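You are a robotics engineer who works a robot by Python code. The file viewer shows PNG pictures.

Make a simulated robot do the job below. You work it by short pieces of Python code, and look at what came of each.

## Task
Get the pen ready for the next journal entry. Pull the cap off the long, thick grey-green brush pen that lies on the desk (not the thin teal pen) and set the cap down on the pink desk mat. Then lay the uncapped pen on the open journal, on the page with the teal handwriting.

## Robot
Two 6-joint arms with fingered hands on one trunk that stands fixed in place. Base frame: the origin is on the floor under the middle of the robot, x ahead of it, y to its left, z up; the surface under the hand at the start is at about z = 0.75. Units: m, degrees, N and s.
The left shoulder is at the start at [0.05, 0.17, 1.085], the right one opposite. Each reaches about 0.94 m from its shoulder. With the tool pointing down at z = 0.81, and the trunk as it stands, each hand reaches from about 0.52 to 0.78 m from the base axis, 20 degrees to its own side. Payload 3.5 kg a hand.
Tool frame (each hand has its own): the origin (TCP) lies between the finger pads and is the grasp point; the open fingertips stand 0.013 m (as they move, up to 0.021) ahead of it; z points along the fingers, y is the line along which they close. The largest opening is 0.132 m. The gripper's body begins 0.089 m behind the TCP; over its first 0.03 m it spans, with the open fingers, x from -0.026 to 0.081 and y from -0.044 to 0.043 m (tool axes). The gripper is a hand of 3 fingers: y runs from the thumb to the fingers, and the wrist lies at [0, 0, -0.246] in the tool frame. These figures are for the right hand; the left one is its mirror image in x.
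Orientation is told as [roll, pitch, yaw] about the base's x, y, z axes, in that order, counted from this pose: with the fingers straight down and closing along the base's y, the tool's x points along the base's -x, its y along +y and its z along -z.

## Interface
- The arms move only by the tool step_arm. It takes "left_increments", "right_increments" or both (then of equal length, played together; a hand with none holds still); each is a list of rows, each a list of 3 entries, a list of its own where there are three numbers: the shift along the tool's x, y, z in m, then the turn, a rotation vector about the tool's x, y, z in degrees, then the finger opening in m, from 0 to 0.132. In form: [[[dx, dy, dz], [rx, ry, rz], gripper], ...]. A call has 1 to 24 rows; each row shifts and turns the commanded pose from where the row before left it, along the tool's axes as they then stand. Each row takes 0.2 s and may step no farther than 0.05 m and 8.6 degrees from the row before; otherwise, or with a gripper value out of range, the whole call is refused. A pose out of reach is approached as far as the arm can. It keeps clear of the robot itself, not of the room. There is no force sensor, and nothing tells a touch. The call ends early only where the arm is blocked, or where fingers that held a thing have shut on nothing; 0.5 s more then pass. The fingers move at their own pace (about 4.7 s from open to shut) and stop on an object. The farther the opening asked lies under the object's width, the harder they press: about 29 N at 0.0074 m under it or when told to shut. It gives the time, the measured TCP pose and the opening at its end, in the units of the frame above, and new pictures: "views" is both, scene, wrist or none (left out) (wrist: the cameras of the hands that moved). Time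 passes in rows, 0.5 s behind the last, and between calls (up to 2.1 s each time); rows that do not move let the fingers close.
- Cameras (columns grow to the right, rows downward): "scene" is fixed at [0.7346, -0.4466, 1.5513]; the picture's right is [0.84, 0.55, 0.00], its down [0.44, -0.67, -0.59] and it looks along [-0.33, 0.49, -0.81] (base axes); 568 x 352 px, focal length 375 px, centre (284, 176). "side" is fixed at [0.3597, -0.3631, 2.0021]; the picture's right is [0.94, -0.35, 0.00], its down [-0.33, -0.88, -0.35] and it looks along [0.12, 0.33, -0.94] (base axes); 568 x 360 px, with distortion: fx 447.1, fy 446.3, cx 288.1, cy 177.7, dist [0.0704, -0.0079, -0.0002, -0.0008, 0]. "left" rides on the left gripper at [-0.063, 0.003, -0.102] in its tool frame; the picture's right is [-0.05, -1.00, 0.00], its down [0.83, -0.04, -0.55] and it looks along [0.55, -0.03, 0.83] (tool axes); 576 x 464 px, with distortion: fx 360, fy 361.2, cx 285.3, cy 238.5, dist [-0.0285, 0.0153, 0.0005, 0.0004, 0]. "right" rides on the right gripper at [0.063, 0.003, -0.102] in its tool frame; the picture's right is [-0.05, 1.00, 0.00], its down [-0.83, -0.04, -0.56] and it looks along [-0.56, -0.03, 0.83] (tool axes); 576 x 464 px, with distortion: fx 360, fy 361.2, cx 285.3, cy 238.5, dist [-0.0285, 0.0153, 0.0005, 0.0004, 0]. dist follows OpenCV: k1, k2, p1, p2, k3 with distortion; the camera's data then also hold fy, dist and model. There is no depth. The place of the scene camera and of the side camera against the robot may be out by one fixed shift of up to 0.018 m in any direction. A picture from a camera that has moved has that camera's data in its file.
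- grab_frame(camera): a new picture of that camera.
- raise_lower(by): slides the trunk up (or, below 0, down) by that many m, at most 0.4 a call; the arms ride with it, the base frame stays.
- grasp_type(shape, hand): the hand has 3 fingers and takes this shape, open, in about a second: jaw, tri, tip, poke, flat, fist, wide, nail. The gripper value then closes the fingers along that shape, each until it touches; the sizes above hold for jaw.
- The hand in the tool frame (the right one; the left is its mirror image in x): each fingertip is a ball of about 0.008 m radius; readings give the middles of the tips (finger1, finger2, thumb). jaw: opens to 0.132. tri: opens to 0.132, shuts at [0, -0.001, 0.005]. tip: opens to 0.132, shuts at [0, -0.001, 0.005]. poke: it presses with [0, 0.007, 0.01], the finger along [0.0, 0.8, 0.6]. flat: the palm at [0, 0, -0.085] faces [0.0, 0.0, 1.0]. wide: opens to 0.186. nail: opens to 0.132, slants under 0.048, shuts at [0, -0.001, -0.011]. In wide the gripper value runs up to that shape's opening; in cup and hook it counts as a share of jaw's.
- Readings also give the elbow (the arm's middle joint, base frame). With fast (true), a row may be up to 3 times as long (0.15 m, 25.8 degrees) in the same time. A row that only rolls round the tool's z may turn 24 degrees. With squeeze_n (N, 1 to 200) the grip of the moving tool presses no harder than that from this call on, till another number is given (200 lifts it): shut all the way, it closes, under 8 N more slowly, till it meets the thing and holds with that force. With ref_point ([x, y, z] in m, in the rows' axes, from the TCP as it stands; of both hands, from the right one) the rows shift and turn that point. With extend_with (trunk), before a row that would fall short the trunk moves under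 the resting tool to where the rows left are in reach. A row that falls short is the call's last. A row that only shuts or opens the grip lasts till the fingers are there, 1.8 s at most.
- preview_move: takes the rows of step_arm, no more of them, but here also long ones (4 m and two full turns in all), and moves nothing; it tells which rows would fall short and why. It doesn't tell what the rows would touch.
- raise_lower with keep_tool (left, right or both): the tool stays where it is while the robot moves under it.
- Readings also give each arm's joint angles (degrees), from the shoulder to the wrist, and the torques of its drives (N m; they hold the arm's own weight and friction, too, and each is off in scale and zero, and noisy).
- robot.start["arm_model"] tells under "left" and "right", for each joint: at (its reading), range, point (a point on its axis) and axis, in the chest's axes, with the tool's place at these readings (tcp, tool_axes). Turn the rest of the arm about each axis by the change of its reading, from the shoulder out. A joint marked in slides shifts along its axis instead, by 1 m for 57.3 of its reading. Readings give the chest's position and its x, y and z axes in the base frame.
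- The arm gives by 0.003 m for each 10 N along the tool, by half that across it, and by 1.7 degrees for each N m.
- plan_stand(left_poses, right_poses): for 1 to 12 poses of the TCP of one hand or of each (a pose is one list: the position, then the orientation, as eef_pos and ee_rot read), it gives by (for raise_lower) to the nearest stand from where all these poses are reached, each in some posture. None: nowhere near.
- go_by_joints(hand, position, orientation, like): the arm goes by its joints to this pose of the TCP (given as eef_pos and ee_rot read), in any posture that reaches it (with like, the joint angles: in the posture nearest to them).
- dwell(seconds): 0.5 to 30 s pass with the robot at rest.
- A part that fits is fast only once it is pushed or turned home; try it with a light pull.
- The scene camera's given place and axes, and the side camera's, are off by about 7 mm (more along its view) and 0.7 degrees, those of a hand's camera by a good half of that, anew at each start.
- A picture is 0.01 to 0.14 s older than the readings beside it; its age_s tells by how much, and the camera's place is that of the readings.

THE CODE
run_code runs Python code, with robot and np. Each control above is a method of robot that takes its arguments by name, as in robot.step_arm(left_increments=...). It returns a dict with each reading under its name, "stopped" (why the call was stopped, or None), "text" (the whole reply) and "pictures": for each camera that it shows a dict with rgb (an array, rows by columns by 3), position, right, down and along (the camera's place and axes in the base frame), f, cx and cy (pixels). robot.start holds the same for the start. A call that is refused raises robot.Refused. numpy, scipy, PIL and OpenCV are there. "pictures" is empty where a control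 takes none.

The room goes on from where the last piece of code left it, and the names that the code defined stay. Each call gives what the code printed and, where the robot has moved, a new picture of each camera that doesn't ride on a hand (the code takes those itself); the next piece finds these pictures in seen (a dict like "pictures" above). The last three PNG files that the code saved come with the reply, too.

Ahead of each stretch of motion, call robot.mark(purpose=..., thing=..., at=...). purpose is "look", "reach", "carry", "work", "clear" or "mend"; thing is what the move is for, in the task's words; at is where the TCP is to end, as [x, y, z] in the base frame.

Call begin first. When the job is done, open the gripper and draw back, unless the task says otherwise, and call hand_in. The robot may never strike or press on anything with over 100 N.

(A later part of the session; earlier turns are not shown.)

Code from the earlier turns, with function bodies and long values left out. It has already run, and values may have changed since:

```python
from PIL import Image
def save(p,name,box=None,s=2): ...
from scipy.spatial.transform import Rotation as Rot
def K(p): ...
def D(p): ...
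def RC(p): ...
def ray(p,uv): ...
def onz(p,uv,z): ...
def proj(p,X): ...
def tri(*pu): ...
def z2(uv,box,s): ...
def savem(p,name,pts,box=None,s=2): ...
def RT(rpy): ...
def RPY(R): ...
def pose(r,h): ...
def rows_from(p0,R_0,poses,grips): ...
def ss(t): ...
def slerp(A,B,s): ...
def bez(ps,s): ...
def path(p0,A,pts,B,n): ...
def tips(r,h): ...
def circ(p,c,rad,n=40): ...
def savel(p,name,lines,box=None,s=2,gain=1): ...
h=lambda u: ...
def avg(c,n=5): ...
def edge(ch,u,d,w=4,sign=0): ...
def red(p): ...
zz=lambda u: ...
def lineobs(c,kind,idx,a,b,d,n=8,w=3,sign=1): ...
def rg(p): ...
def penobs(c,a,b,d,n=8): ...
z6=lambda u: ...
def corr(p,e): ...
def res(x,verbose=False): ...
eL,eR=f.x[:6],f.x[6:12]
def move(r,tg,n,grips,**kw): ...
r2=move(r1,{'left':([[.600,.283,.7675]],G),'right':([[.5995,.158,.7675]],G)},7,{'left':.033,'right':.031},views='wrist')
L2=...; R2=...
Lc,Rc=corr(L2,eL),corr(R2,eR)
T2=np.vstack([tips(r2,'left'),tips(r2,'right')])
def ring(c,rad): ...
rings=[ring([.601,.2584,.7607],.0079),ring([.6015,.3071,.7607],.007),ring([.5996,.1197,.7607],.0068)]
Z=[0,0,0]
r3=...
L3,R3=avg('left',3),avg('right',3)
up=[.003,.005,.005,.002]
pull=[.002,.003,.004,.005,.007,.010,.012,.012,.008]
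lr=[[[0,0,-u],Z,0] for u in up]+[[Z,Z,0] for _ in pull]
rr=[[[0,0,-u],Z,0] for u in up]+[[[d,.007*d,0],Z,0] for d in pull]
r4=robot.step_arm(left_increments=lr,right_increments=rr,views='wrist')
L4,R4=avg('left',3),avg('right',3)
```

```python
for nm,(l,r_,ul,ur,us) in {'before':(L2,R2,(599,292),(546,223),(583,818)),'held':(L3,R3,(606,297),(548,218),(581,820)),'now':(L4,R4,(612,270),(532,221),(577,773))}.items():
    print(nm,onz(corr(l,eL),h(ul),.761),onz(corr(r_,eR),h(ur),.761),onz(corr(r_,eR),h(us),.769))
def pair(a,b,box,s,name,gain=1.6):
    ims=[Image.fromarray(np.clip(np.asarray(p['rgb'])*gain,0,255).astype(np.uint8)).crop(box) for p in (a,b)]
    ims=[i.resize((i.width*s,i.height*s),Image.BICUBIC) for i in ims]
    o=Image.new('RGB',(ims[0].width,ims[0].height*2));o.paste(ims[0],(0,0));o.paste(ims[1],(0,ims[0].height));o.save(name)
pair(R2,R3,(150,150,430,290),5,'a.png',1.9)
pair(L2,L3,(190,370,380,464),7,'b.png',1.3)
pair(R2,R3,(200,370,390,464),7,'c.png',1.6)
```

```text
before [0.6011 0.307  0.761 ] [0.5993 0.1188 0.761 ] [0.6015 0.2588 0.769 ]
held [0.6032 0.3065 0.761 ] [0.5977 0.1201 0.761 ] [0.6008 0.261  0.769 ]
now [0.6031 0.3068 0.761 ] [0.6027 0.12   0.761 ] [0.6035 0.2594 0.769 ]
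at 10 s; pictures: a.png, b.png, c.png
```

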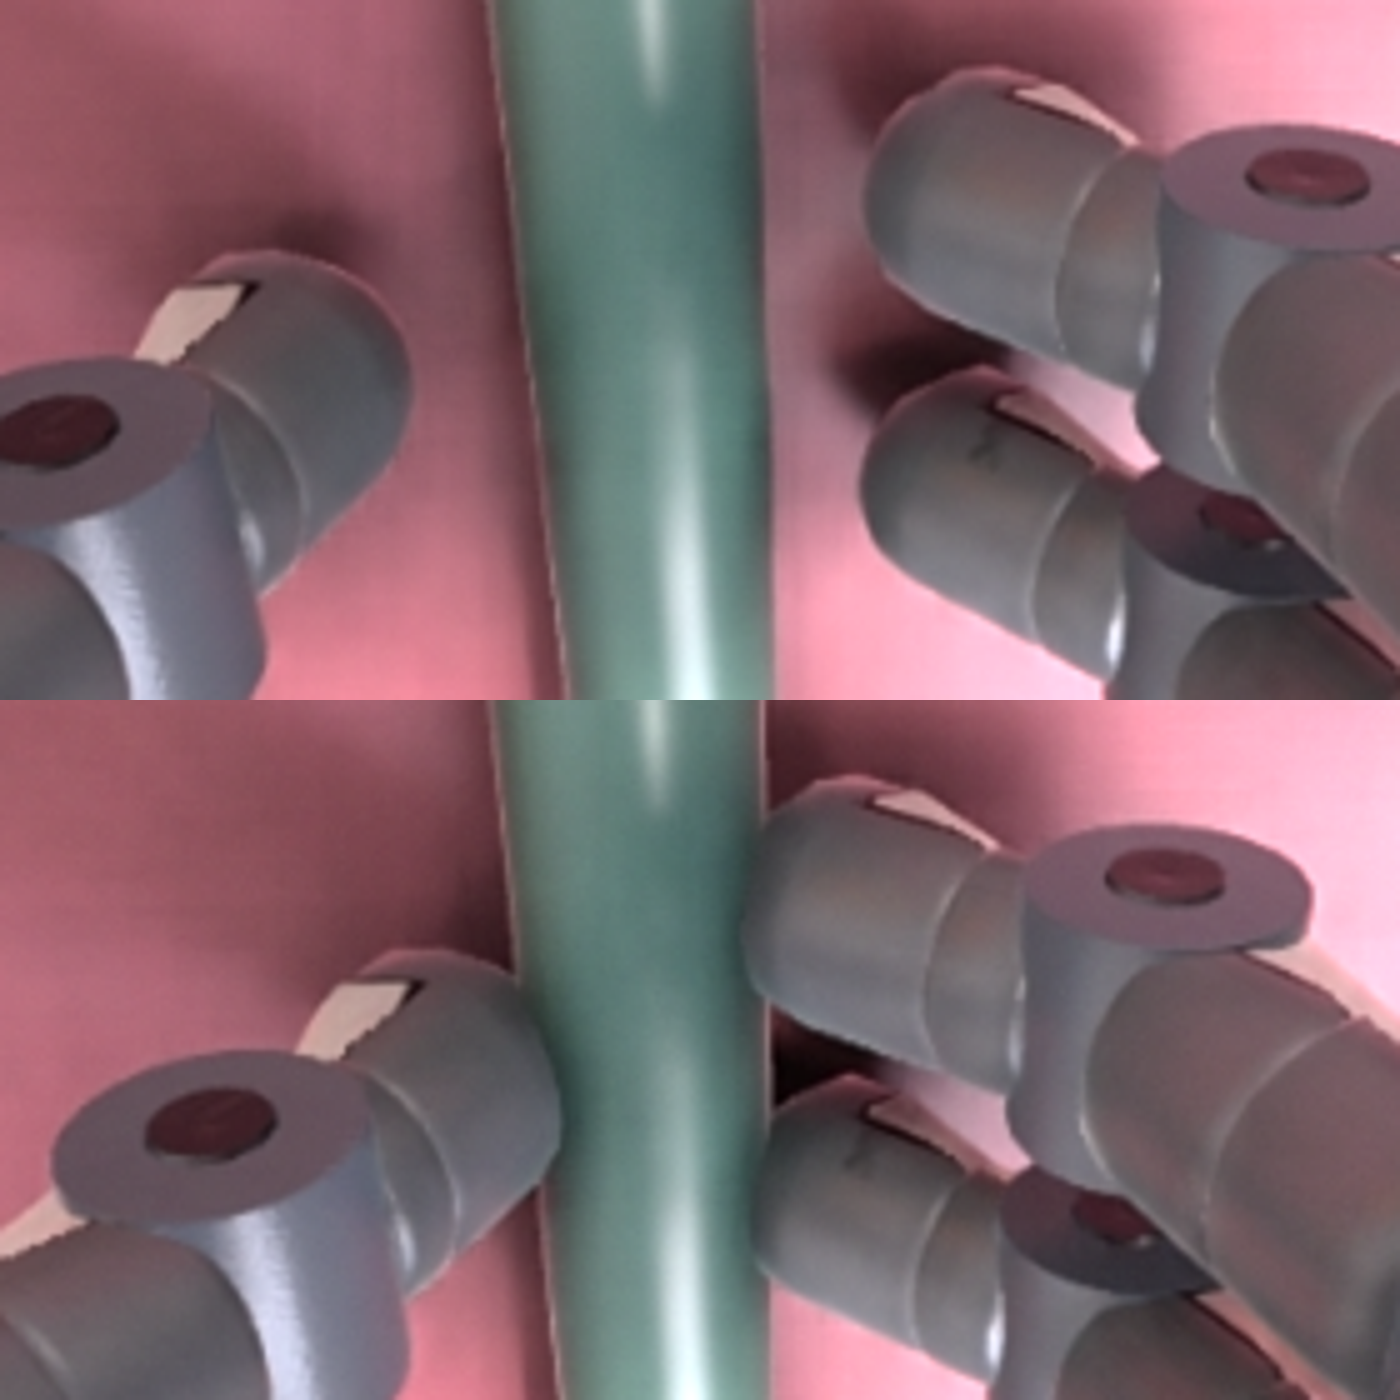

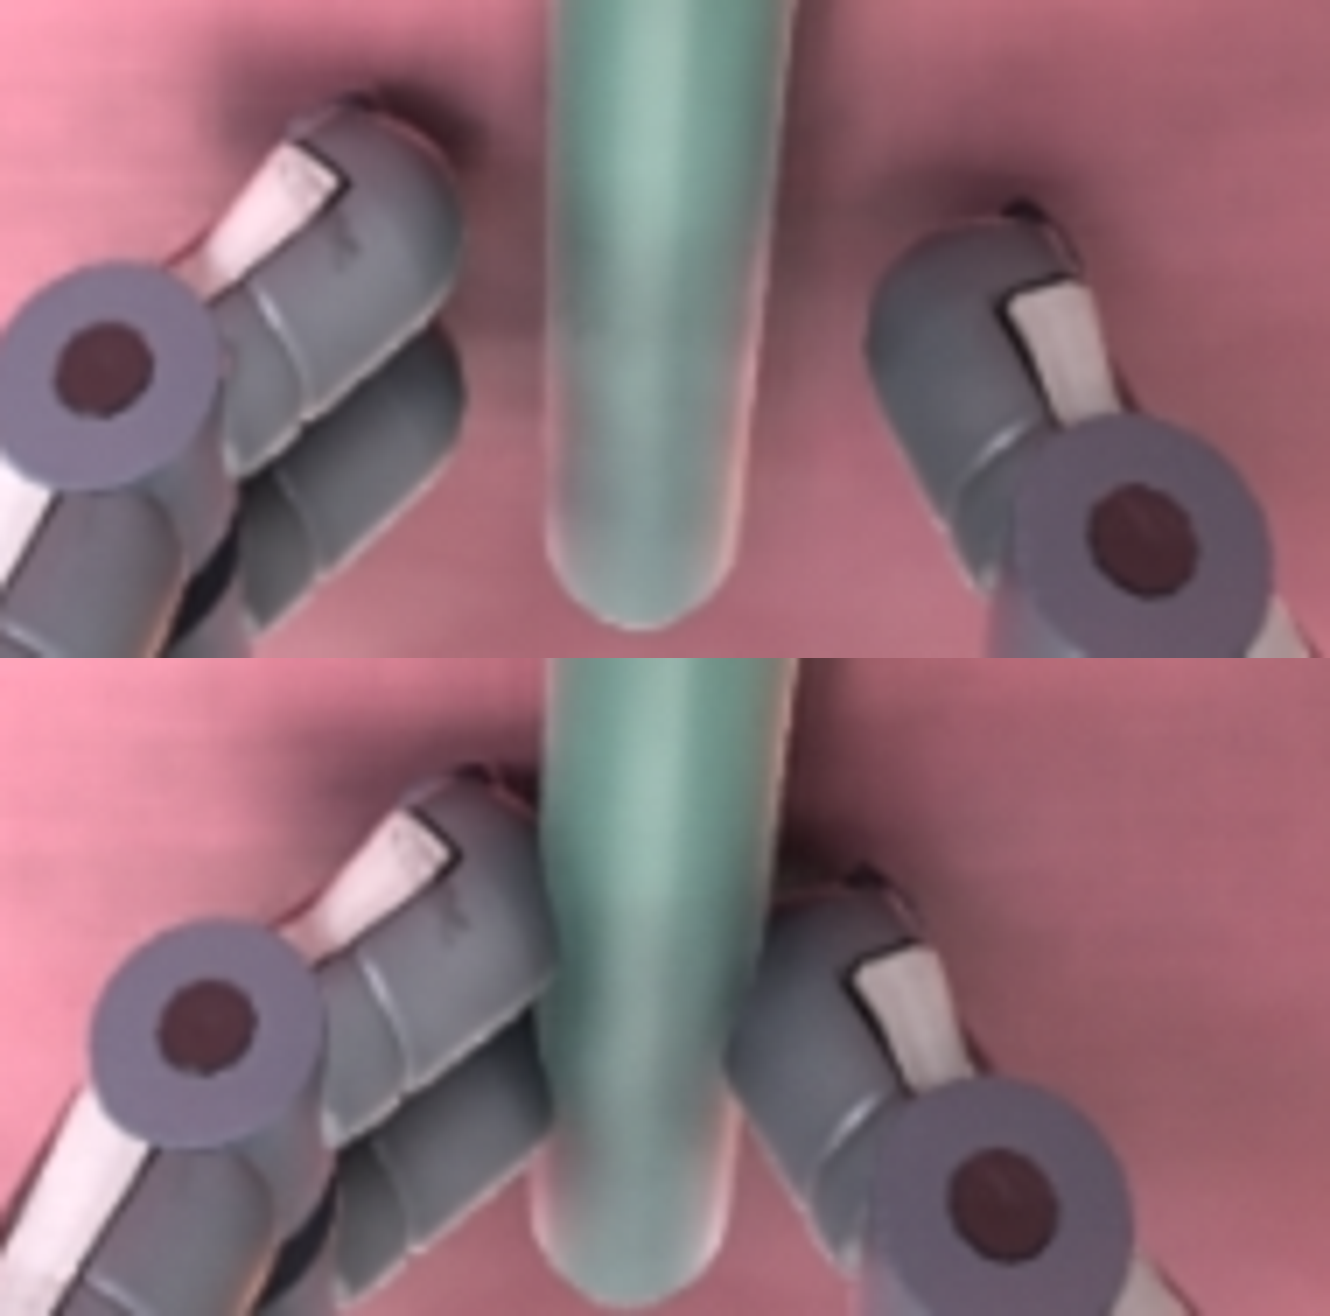

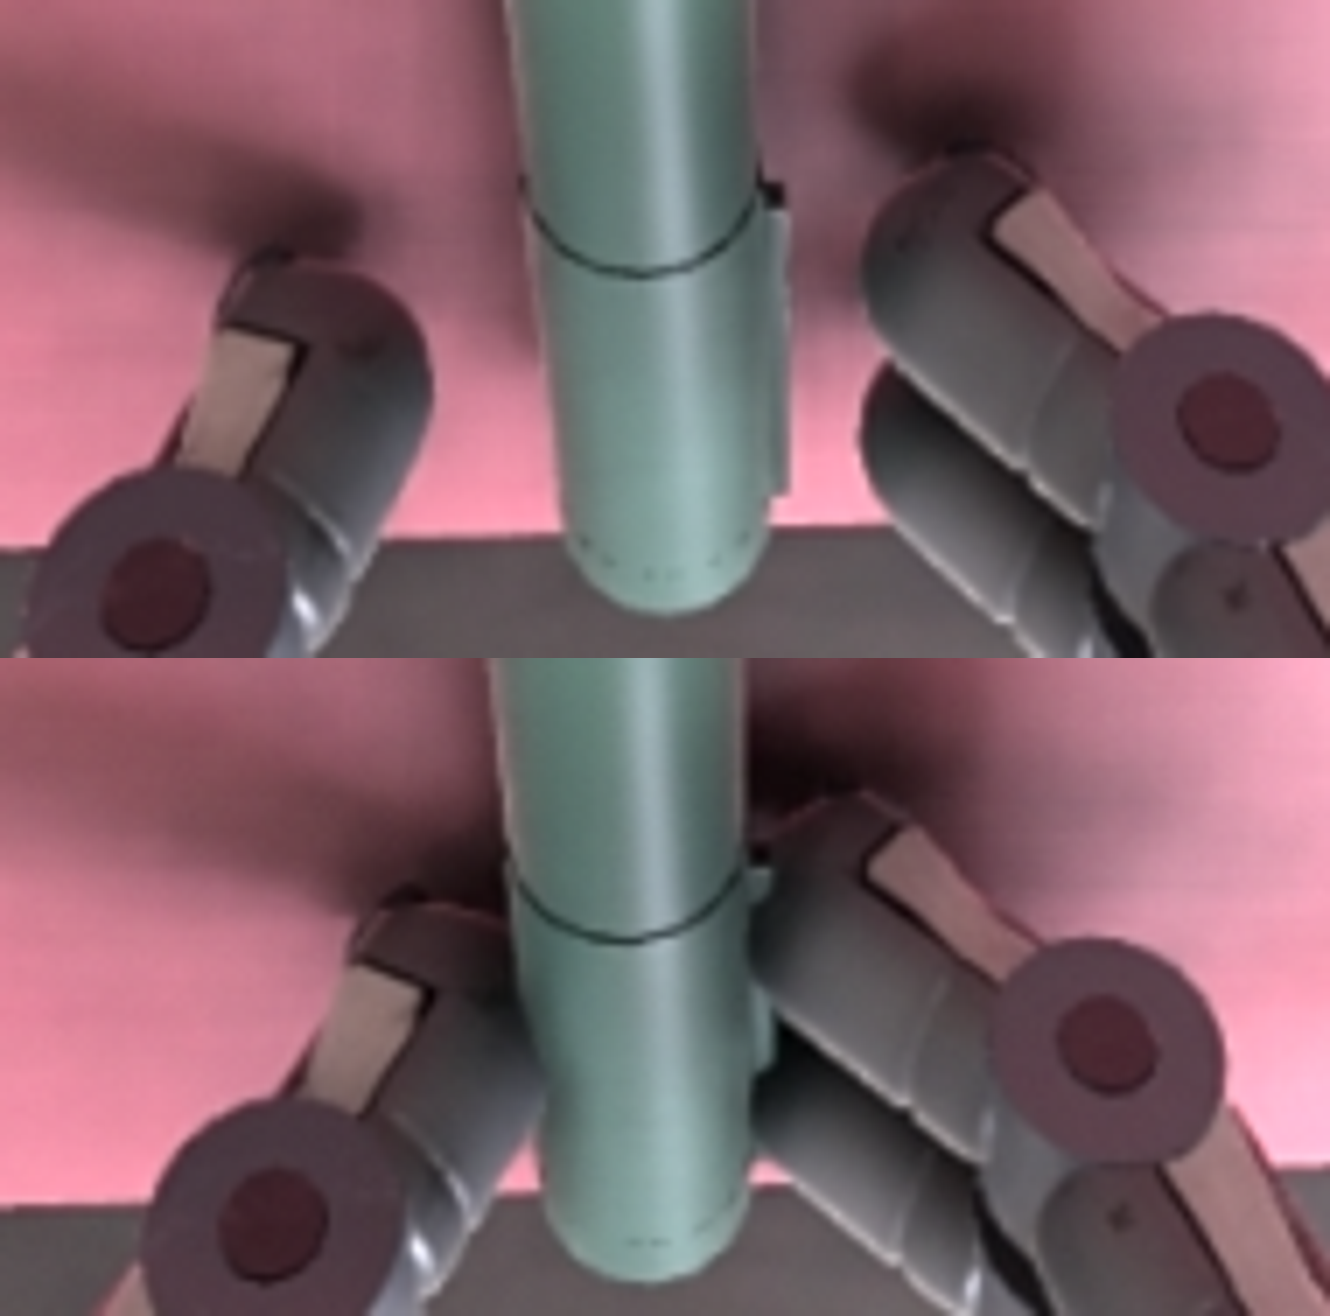

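```python
robot.mark(purpose='mend',thing='grey-green brush pen (grip anew after it slipped)',at=[.603,.163,.752])
r5=robot.step_arm(left_increments=[[[0,-.001,-.004],Z,0],[[0,-.001,-.001],Z,.032]],right_increments=[[[-.003,-.001,-.004],Z,0],[[-.005,-.001,-.002],Z,.03]])
print(r5['stopped'])
r5=robot.grasp_type(shape='nail',hand='right');print(r5['right_fingertips'],r5['right_finger_gap'],r5['clock'])
r5=robot.step_arm(right_increments=[[Z,Z,.028]]*2,views='wrist');print(r5['text'])
L5,R5=avg('left',3),avg('right',3);save(L5,'left.png');save(R5,'right.png')
```

```text
None
[[0.0122, 0.0714, 0.0067], [-0.0117, 0.0722, 0.0061], [-0.0004, -0.0737, 0.0049]] 0.1315 12.0
clock: 14.3
left_eef_pos: [0.6022, 0.2826, 0.7874]
left_ee_rot: [0.1, 0.1, 89.5]
left_finger_gap: 0.0332
left_shape: jaw
left_fingertips: [[-0.012, 0.0233, 0.0053], [0.0116, 0.0239, 0.0048], [-0.0003, -0.0251, 0.004]]
left_joint angles: [11.5, 85.0, 0.0, 8.3, 0.0, -85.0, 168.0]
left_joint torques: [-0.05, 12.18, 0.2, -2.26, 0.04, -0.05, 0.09]
left_elbow: [0.5041, 0.263, 1.0459]
right_eef_pos: [0.6013, 0.1619, 0.7878]
right_ee_rot: [0.1, 0.1, 89.9]
right_finger_gap: 0.0303
right_shape: nail
right_fingertips: [[0.0119, 0.0225, -0.0115], [-0.0125, 0.0227, -0.0111], [-0.0003, -0.0248, -0.0117]]
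right_joint angles: [-31.1, 85.6, 0.0, 12.9, -0.1, -85.7, -148.8]
right_joint torques: [-1.58, 15.21, -0.92, -2.71, 0.18, -0.1, 0.22]
right_elbow: [0.5162, 0.1097, 1.0437]
right joints allow a turn about the tool's z of: [320.0, -20.0]
trunk travel left (down, up): [-0.57, 0.14]
chest position: [0.0016, -0.0001, 1.0843]
chest axes: [[1.0, 0.0, -0.001], [0.0, 1.0, -0.0006], [0.001, 0.0006, 1.0]]
at 14 s; pictures: scene, side, left.png, right.png
```

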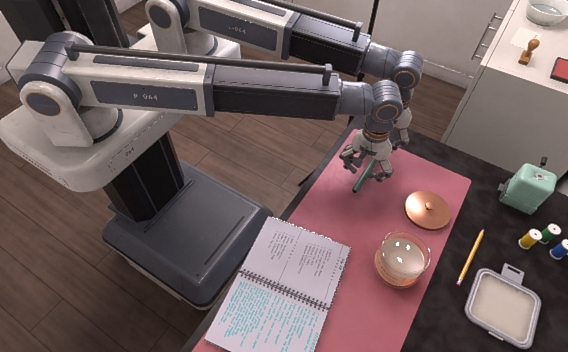

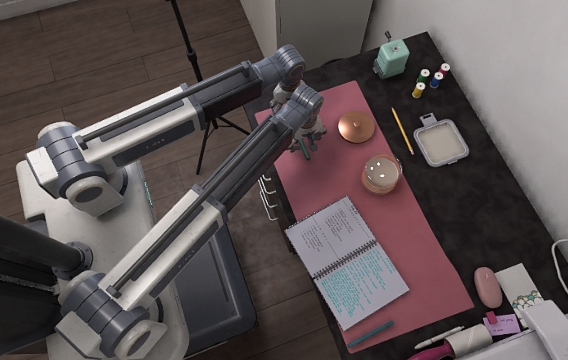

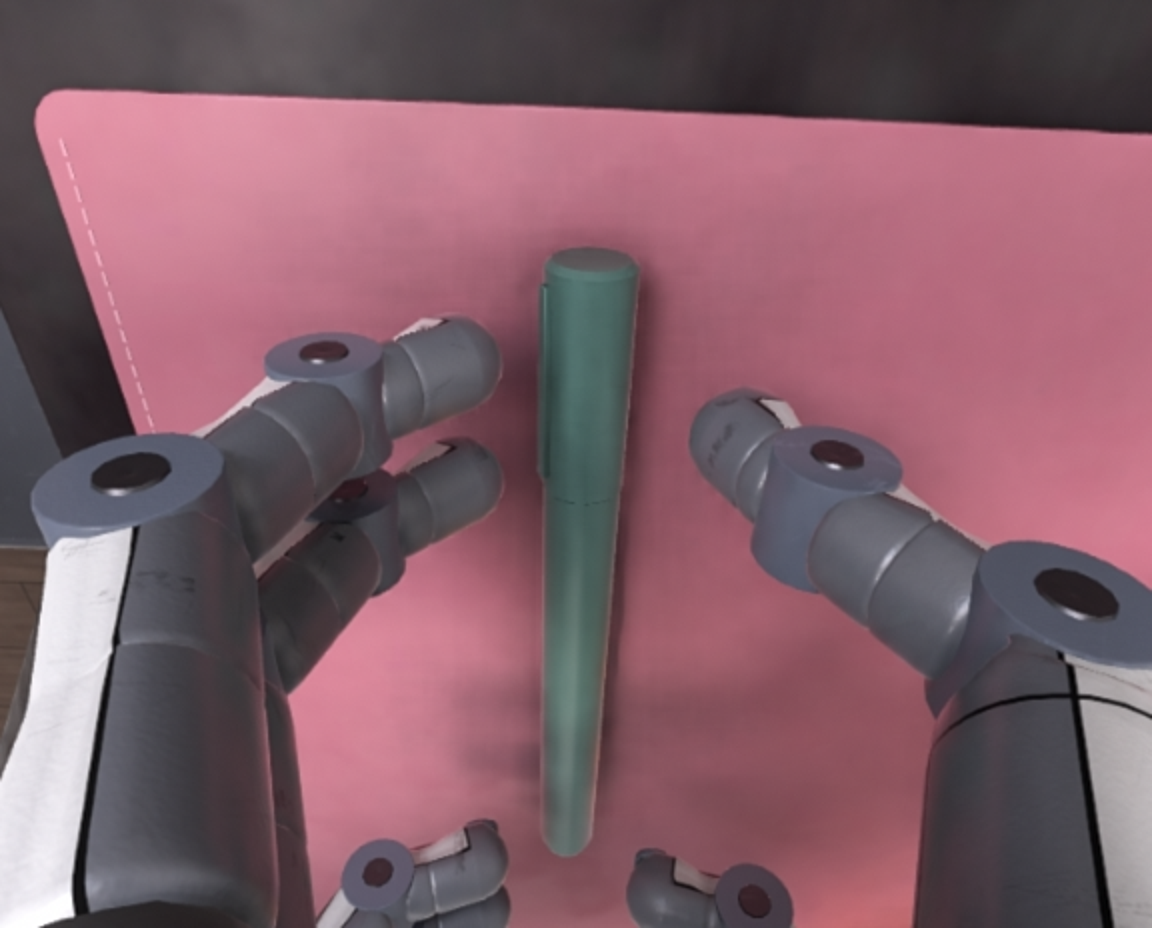

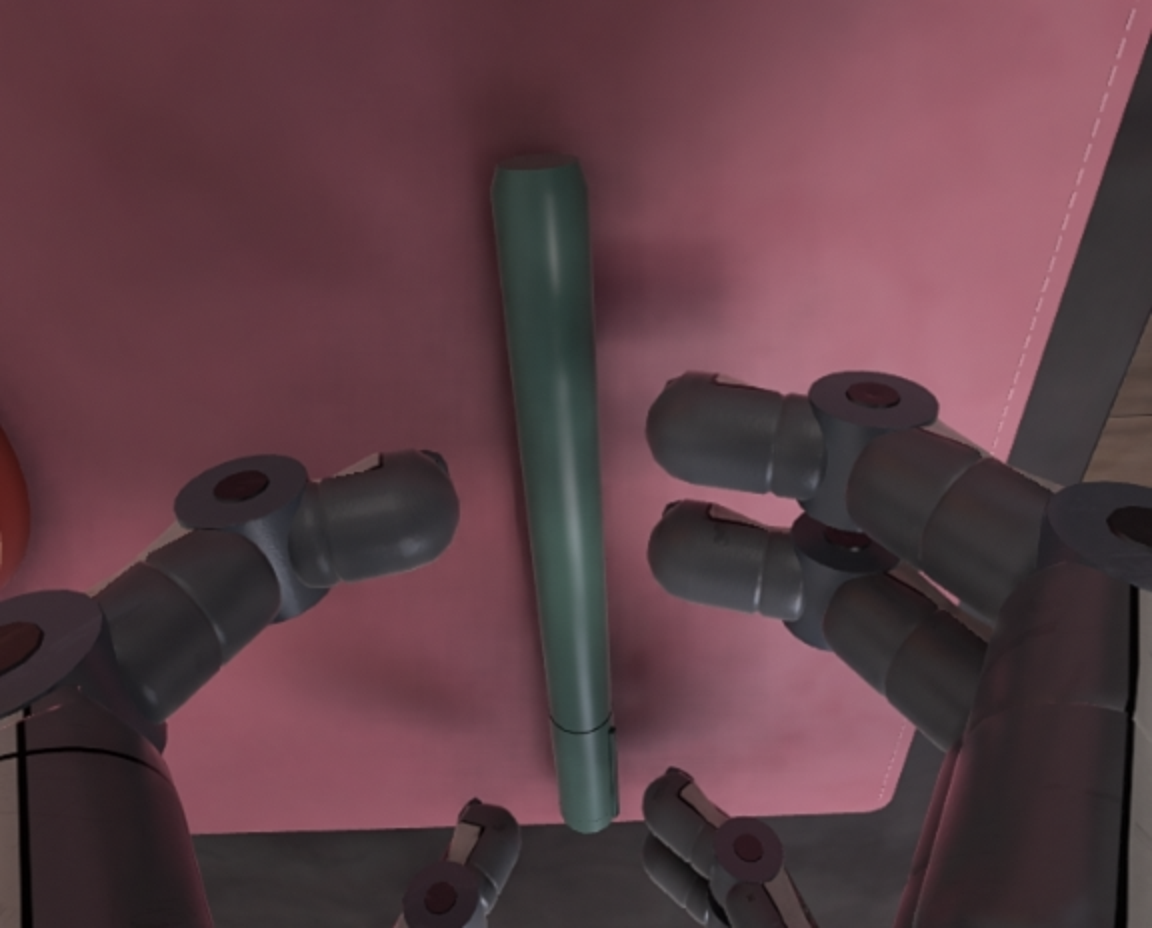

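```python
save(L5,'a.png',box=(160,390,410,464),s=6)
pair(R5,R5,(140,170,480,330),4,'b.png',2.0)
Lc,Rc=corr(L5,eL),corr(R5,eR)
print(onz(Lc,h((592,260)),.761),onz(Rc,h((538,161)),.761),tri((Lc,h((583,504))),(Rc,h((581,733)))))
for u in [(550,340),(560,470),(574,650)]: print(onz(Rc,h(u),.761)-pose(r5,'right')[0])
for u in [(589,350),(584,480)]: print(onz(Lc,h(u),.761)-pose(r5,'left')[0])
print('R f2',tri((Lc,h((478,866))),(Rc,h((695,553)))),'R th',tri((Lc,h((658,894))),(Rc,h((408,510)))))
print('DIP f2',tri((Lc,h((376,872))),(Rc,h((842,640)))))
print(tips(r5,'right'))
```

```text
[0.6022 0.3071 0.761 ] [0.6016 0.1205 0.761 ] (array([0.6023, 0.259 , 0.7685]), [0.0, 0.0])
[ 0.0008 -0.0101 -0.0268]
[ 0.001   0.0191 -0.0268]
[ 0.0013  0.0737 -0.0268]
[ 0.0002  0.0072 -0.0264]
[ 0.0003 -0.0226 -0.0264]
R f2 (array([0.5802, 0.1735, 0.7983]), [0.0002, 0.0002]) R th (array([0.6245, 0.1622, 0.7978]), [0.0002, 0.0002])
DIP f2 (array([0.5586, 0.1853, 0.8071]), [0.001, 0.001])
[[0.5788 0.1501 0.7994]
 [0.5786 0.1745 0.7989]
 [0.6261 0.1622 0.7995]]
at 14 s; pictures: a.png, b.png
```

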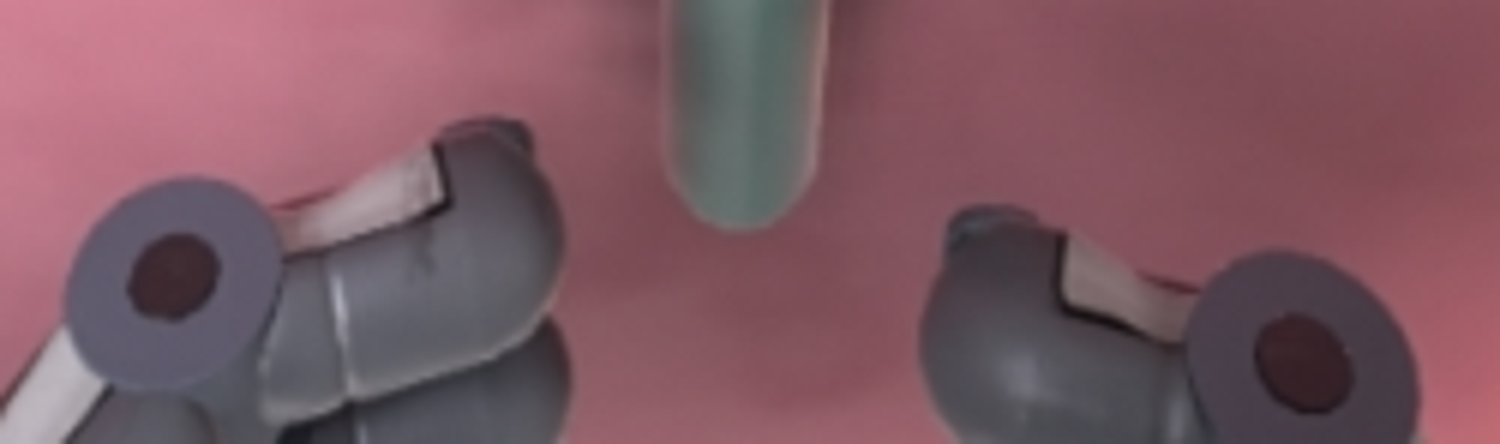

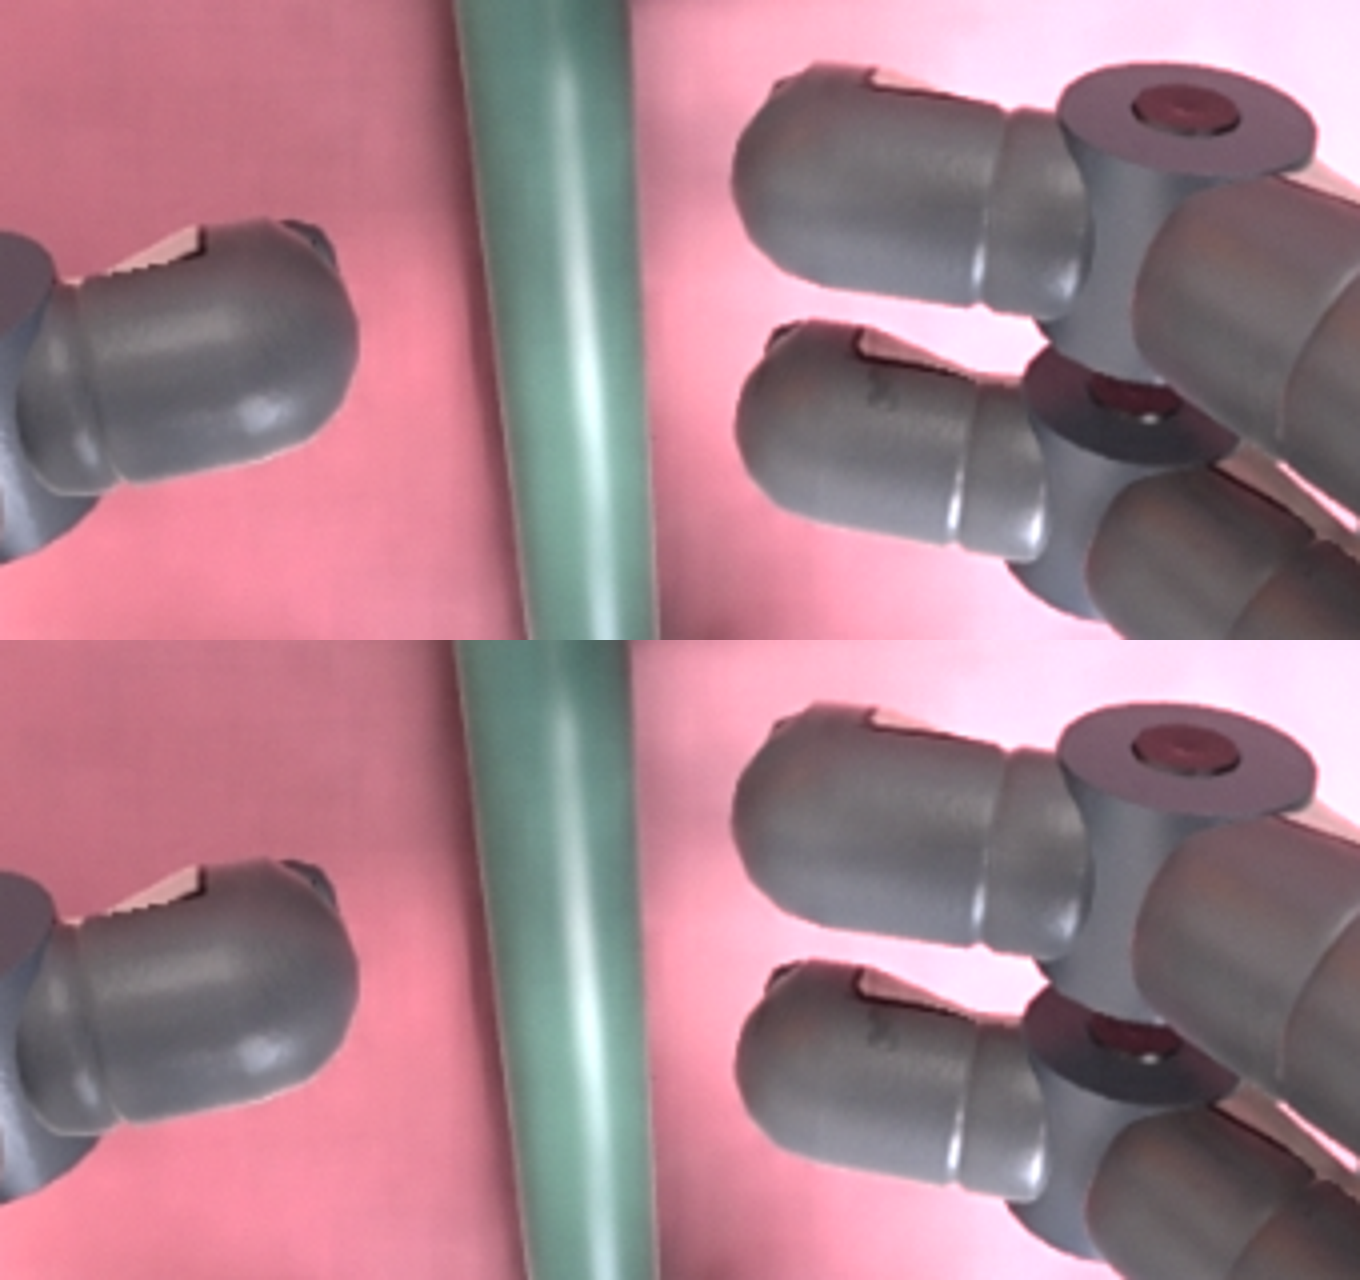

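```python
w=np.diff(ss(np.linspace(0,1,7)))
pl5,Rl5=pose(r5,'left');pr5,Rr5=pose(r5,'right')
r6=move(r5,{'left':([pl5+[-.0003,.0012,-.0212]],Rl5@Rot.from_rotvec([-2,0,0],degrees=True).as_matrix()),'right':([pr5+[.0002,.002,-.0388]],None)},6,{'left':.032,'right':.028},views='wrist')
if r6:
    L6,R6=avg('left',3),avg('right',3);save(L6,'left.png');save(R6,'right.png')
```

```text
None
clock: 16.0
left_eef_pos: [0.6006, 0.2839, 0.7666]
left_ee_rot: [2.2, 0.0, 89.5]
left_finger_gap: 0.0332
left_shape: jaw
left_fingertips: [[-0.012, 0.0233, 0.0053], [0.0116, 0.0239, 0.0048], [-0.0003, -0.0251, 0.004]]
left_joint angles: [11.5, 83.0, 0.0, 8.9, -0.5, -85.1, 168.0]
left_joint torques: [0.69, 13.01, 0.48, -3.3, -0.02, -0.03, 0.09]
left_elbow: [0.5141, 0.263, 1.0265]
right_eef_pos: [0.6029, 0.1627, 0.749]
right_ee_rot: [0.1, 0.1, 89.9]
right_finger_gap: 0.0296
right_shape: nail
right_fingertips: [[0.0119, 0.0225, -0.0115], [-0.0125, 0.0227, -0.0111], [-0.0003, -0.0248, -0.0117]]
right_joint angles: [-31.1, 82.2, 0.0, 13.2, -0.1, -82.3, -148.8]
right_joint torques: [-1.64, 13.5, -0.91, -3.26, 0.23, -0.02, 0.24]
right_elbow: [0.5188, 0.1123, 1.0097]
left joints allow a turn about the tool's z of: [340.0, 0.0]
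right joints allow a turn about the tool's z of: [320.0, -20.0]
trunk travel left (down, up): [-0.57, 0.14]
chest position: [0.0014, -0.0002, 1.0844]
chest axes: [[1.0, 0.0, -0.0008], [0.0, 1.0, -0.0005], [0.0008, 0.0005, 1.0]]
at 16 s; pictures: scene, side, left.png, right.png
```

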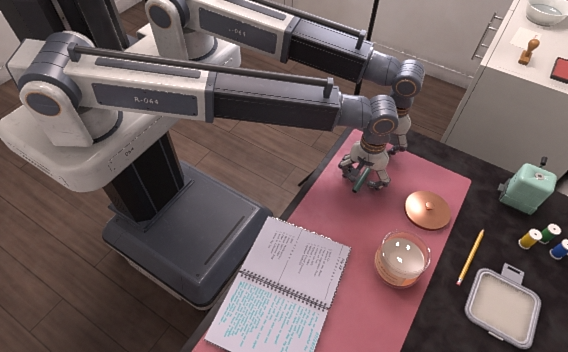

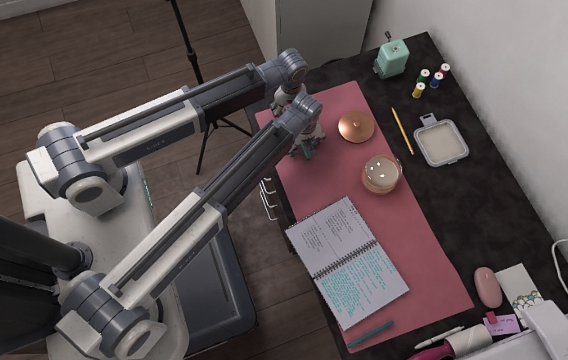

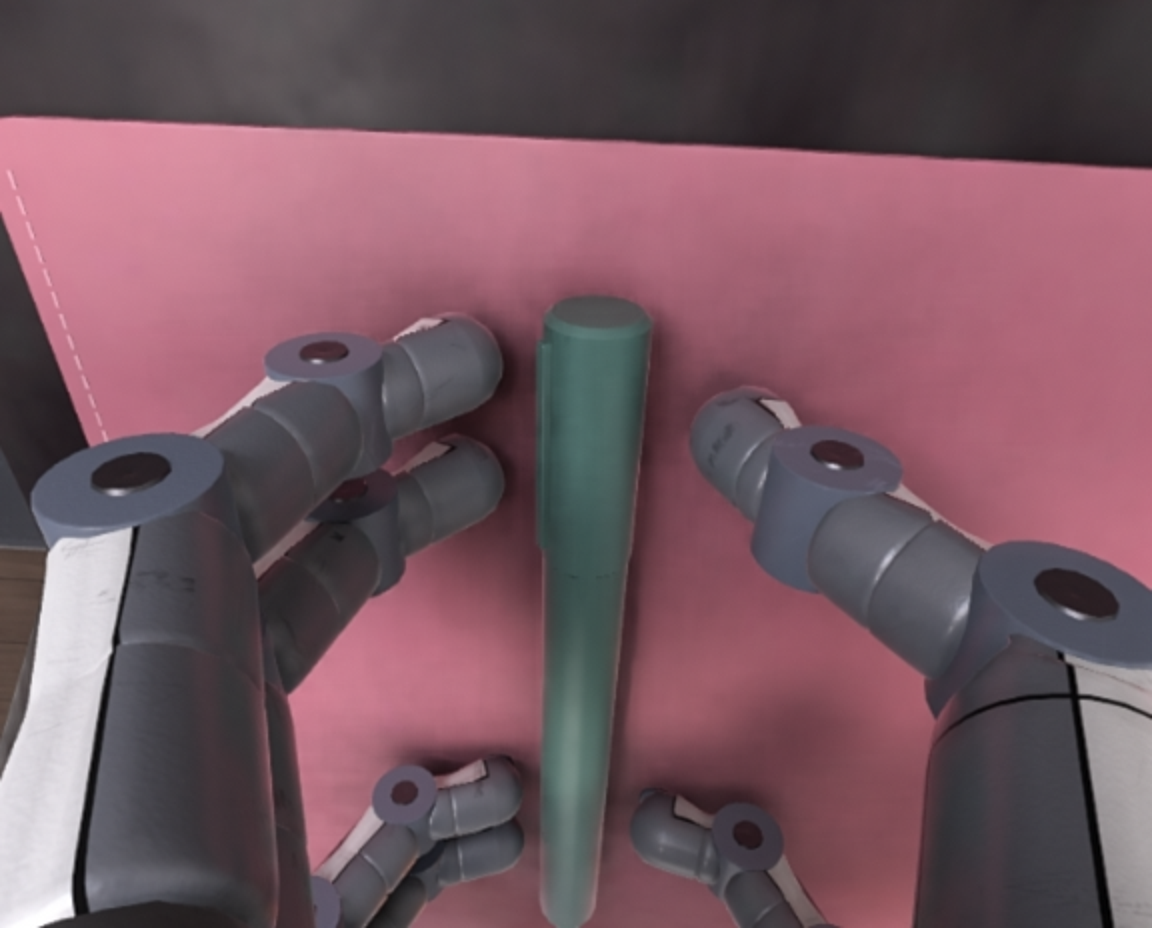

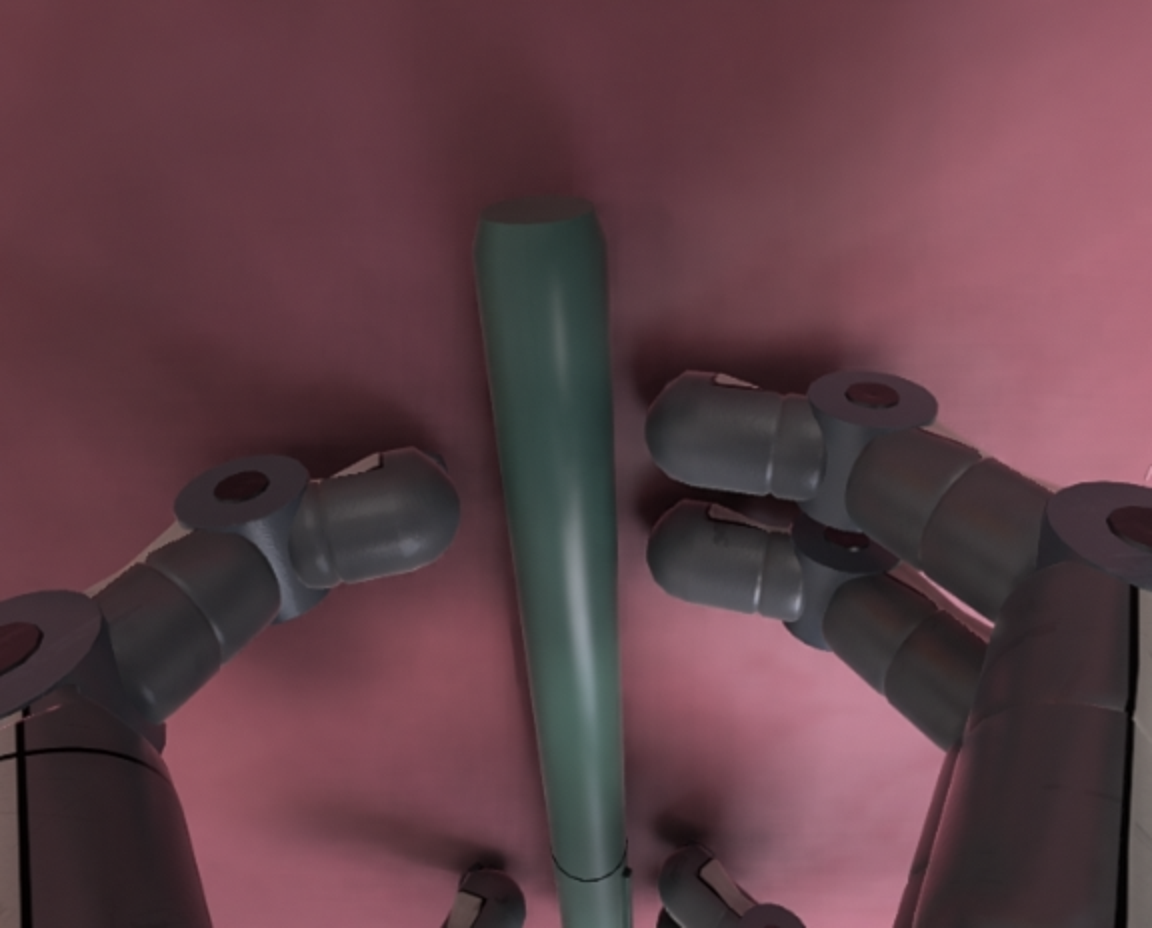

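```python
r7=robot.step_arm(left_increments=[[[0,0,.0012],Z,0],[Z,Z,0],[Z,Z,0]],right_increments=[[[0,.0003,0],Z,0],[Z,Z,0],[Z,Z,0]],squeeze_n=13,views='wrist')
print(r7['stopped']);print(r7['text'])
L7,R7=avg('left',3),avg('right',3);save(L7,'left.png');save(R7,'right.png')
pair(L6,L7,(160,364,410,464),6,'b.png',1.3)
```

```text
None
clock: 17.1
left_eef_pos: [0.6031, 0.2836, 0.7662]
left_ee_rot: [1.9, 0.0, 89.5]
left_finger_gap: 0.0132
left_shape: jaw
left_fingertips: [[-0.0123, 0.0148, 0.0058], [0.0126, 0.0155, 0.0066], [-0.0001, -0.0196, 0.005]]
left_joint angles: [11.5, 83.0, 0.0, 8.9, -0.5, -84.8, 168.1]
left_joint torques: [-0.07, 9.52, 0.51, -4.79, -0.03, -0.63, 0.16]
left_elbow: [0.5104, 0.2639, 1.0285]
right_eef_pos: [0.603, 0.1624, 0.7476]
right_ee_rot: [0.1, 0.1, 89.9]
right_finger_gap: 0.0152
right_shape: nail
right_fingertips: [[0.0123, 0.0141, -0.0119], [-0.0113, 0.0128, -0.0117], [0.0004, -0.0153, -0.0137]]
right_joint angles: [-31.1, 82.1, 0.0, 13.2, -0.1, -82.2, -148.8]
right_joint torques: [-1.56, 14.85, -0.85, -3.73, 0.2, -0.11, 0.23]
right_elbow: [0.5181, 0.1134, 1.0076]
left joints allow a turn about the tool's z of: [340.0, 0.0]
right joints allow a turn about the tool's z of: [320.0, -20.0]
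trunk travel left (down, up): [-0.57, 0.14]
chest position: [0.0015, -0.0002, 1.0844]
chest axes: [[1.0, 0.0, -0.0009], [0.0, 1.0, -0.0004], [0.0009, 0.0004, 1.0]]
at 17 s; pictures: scene, side, left.png, right.png, b.png
```

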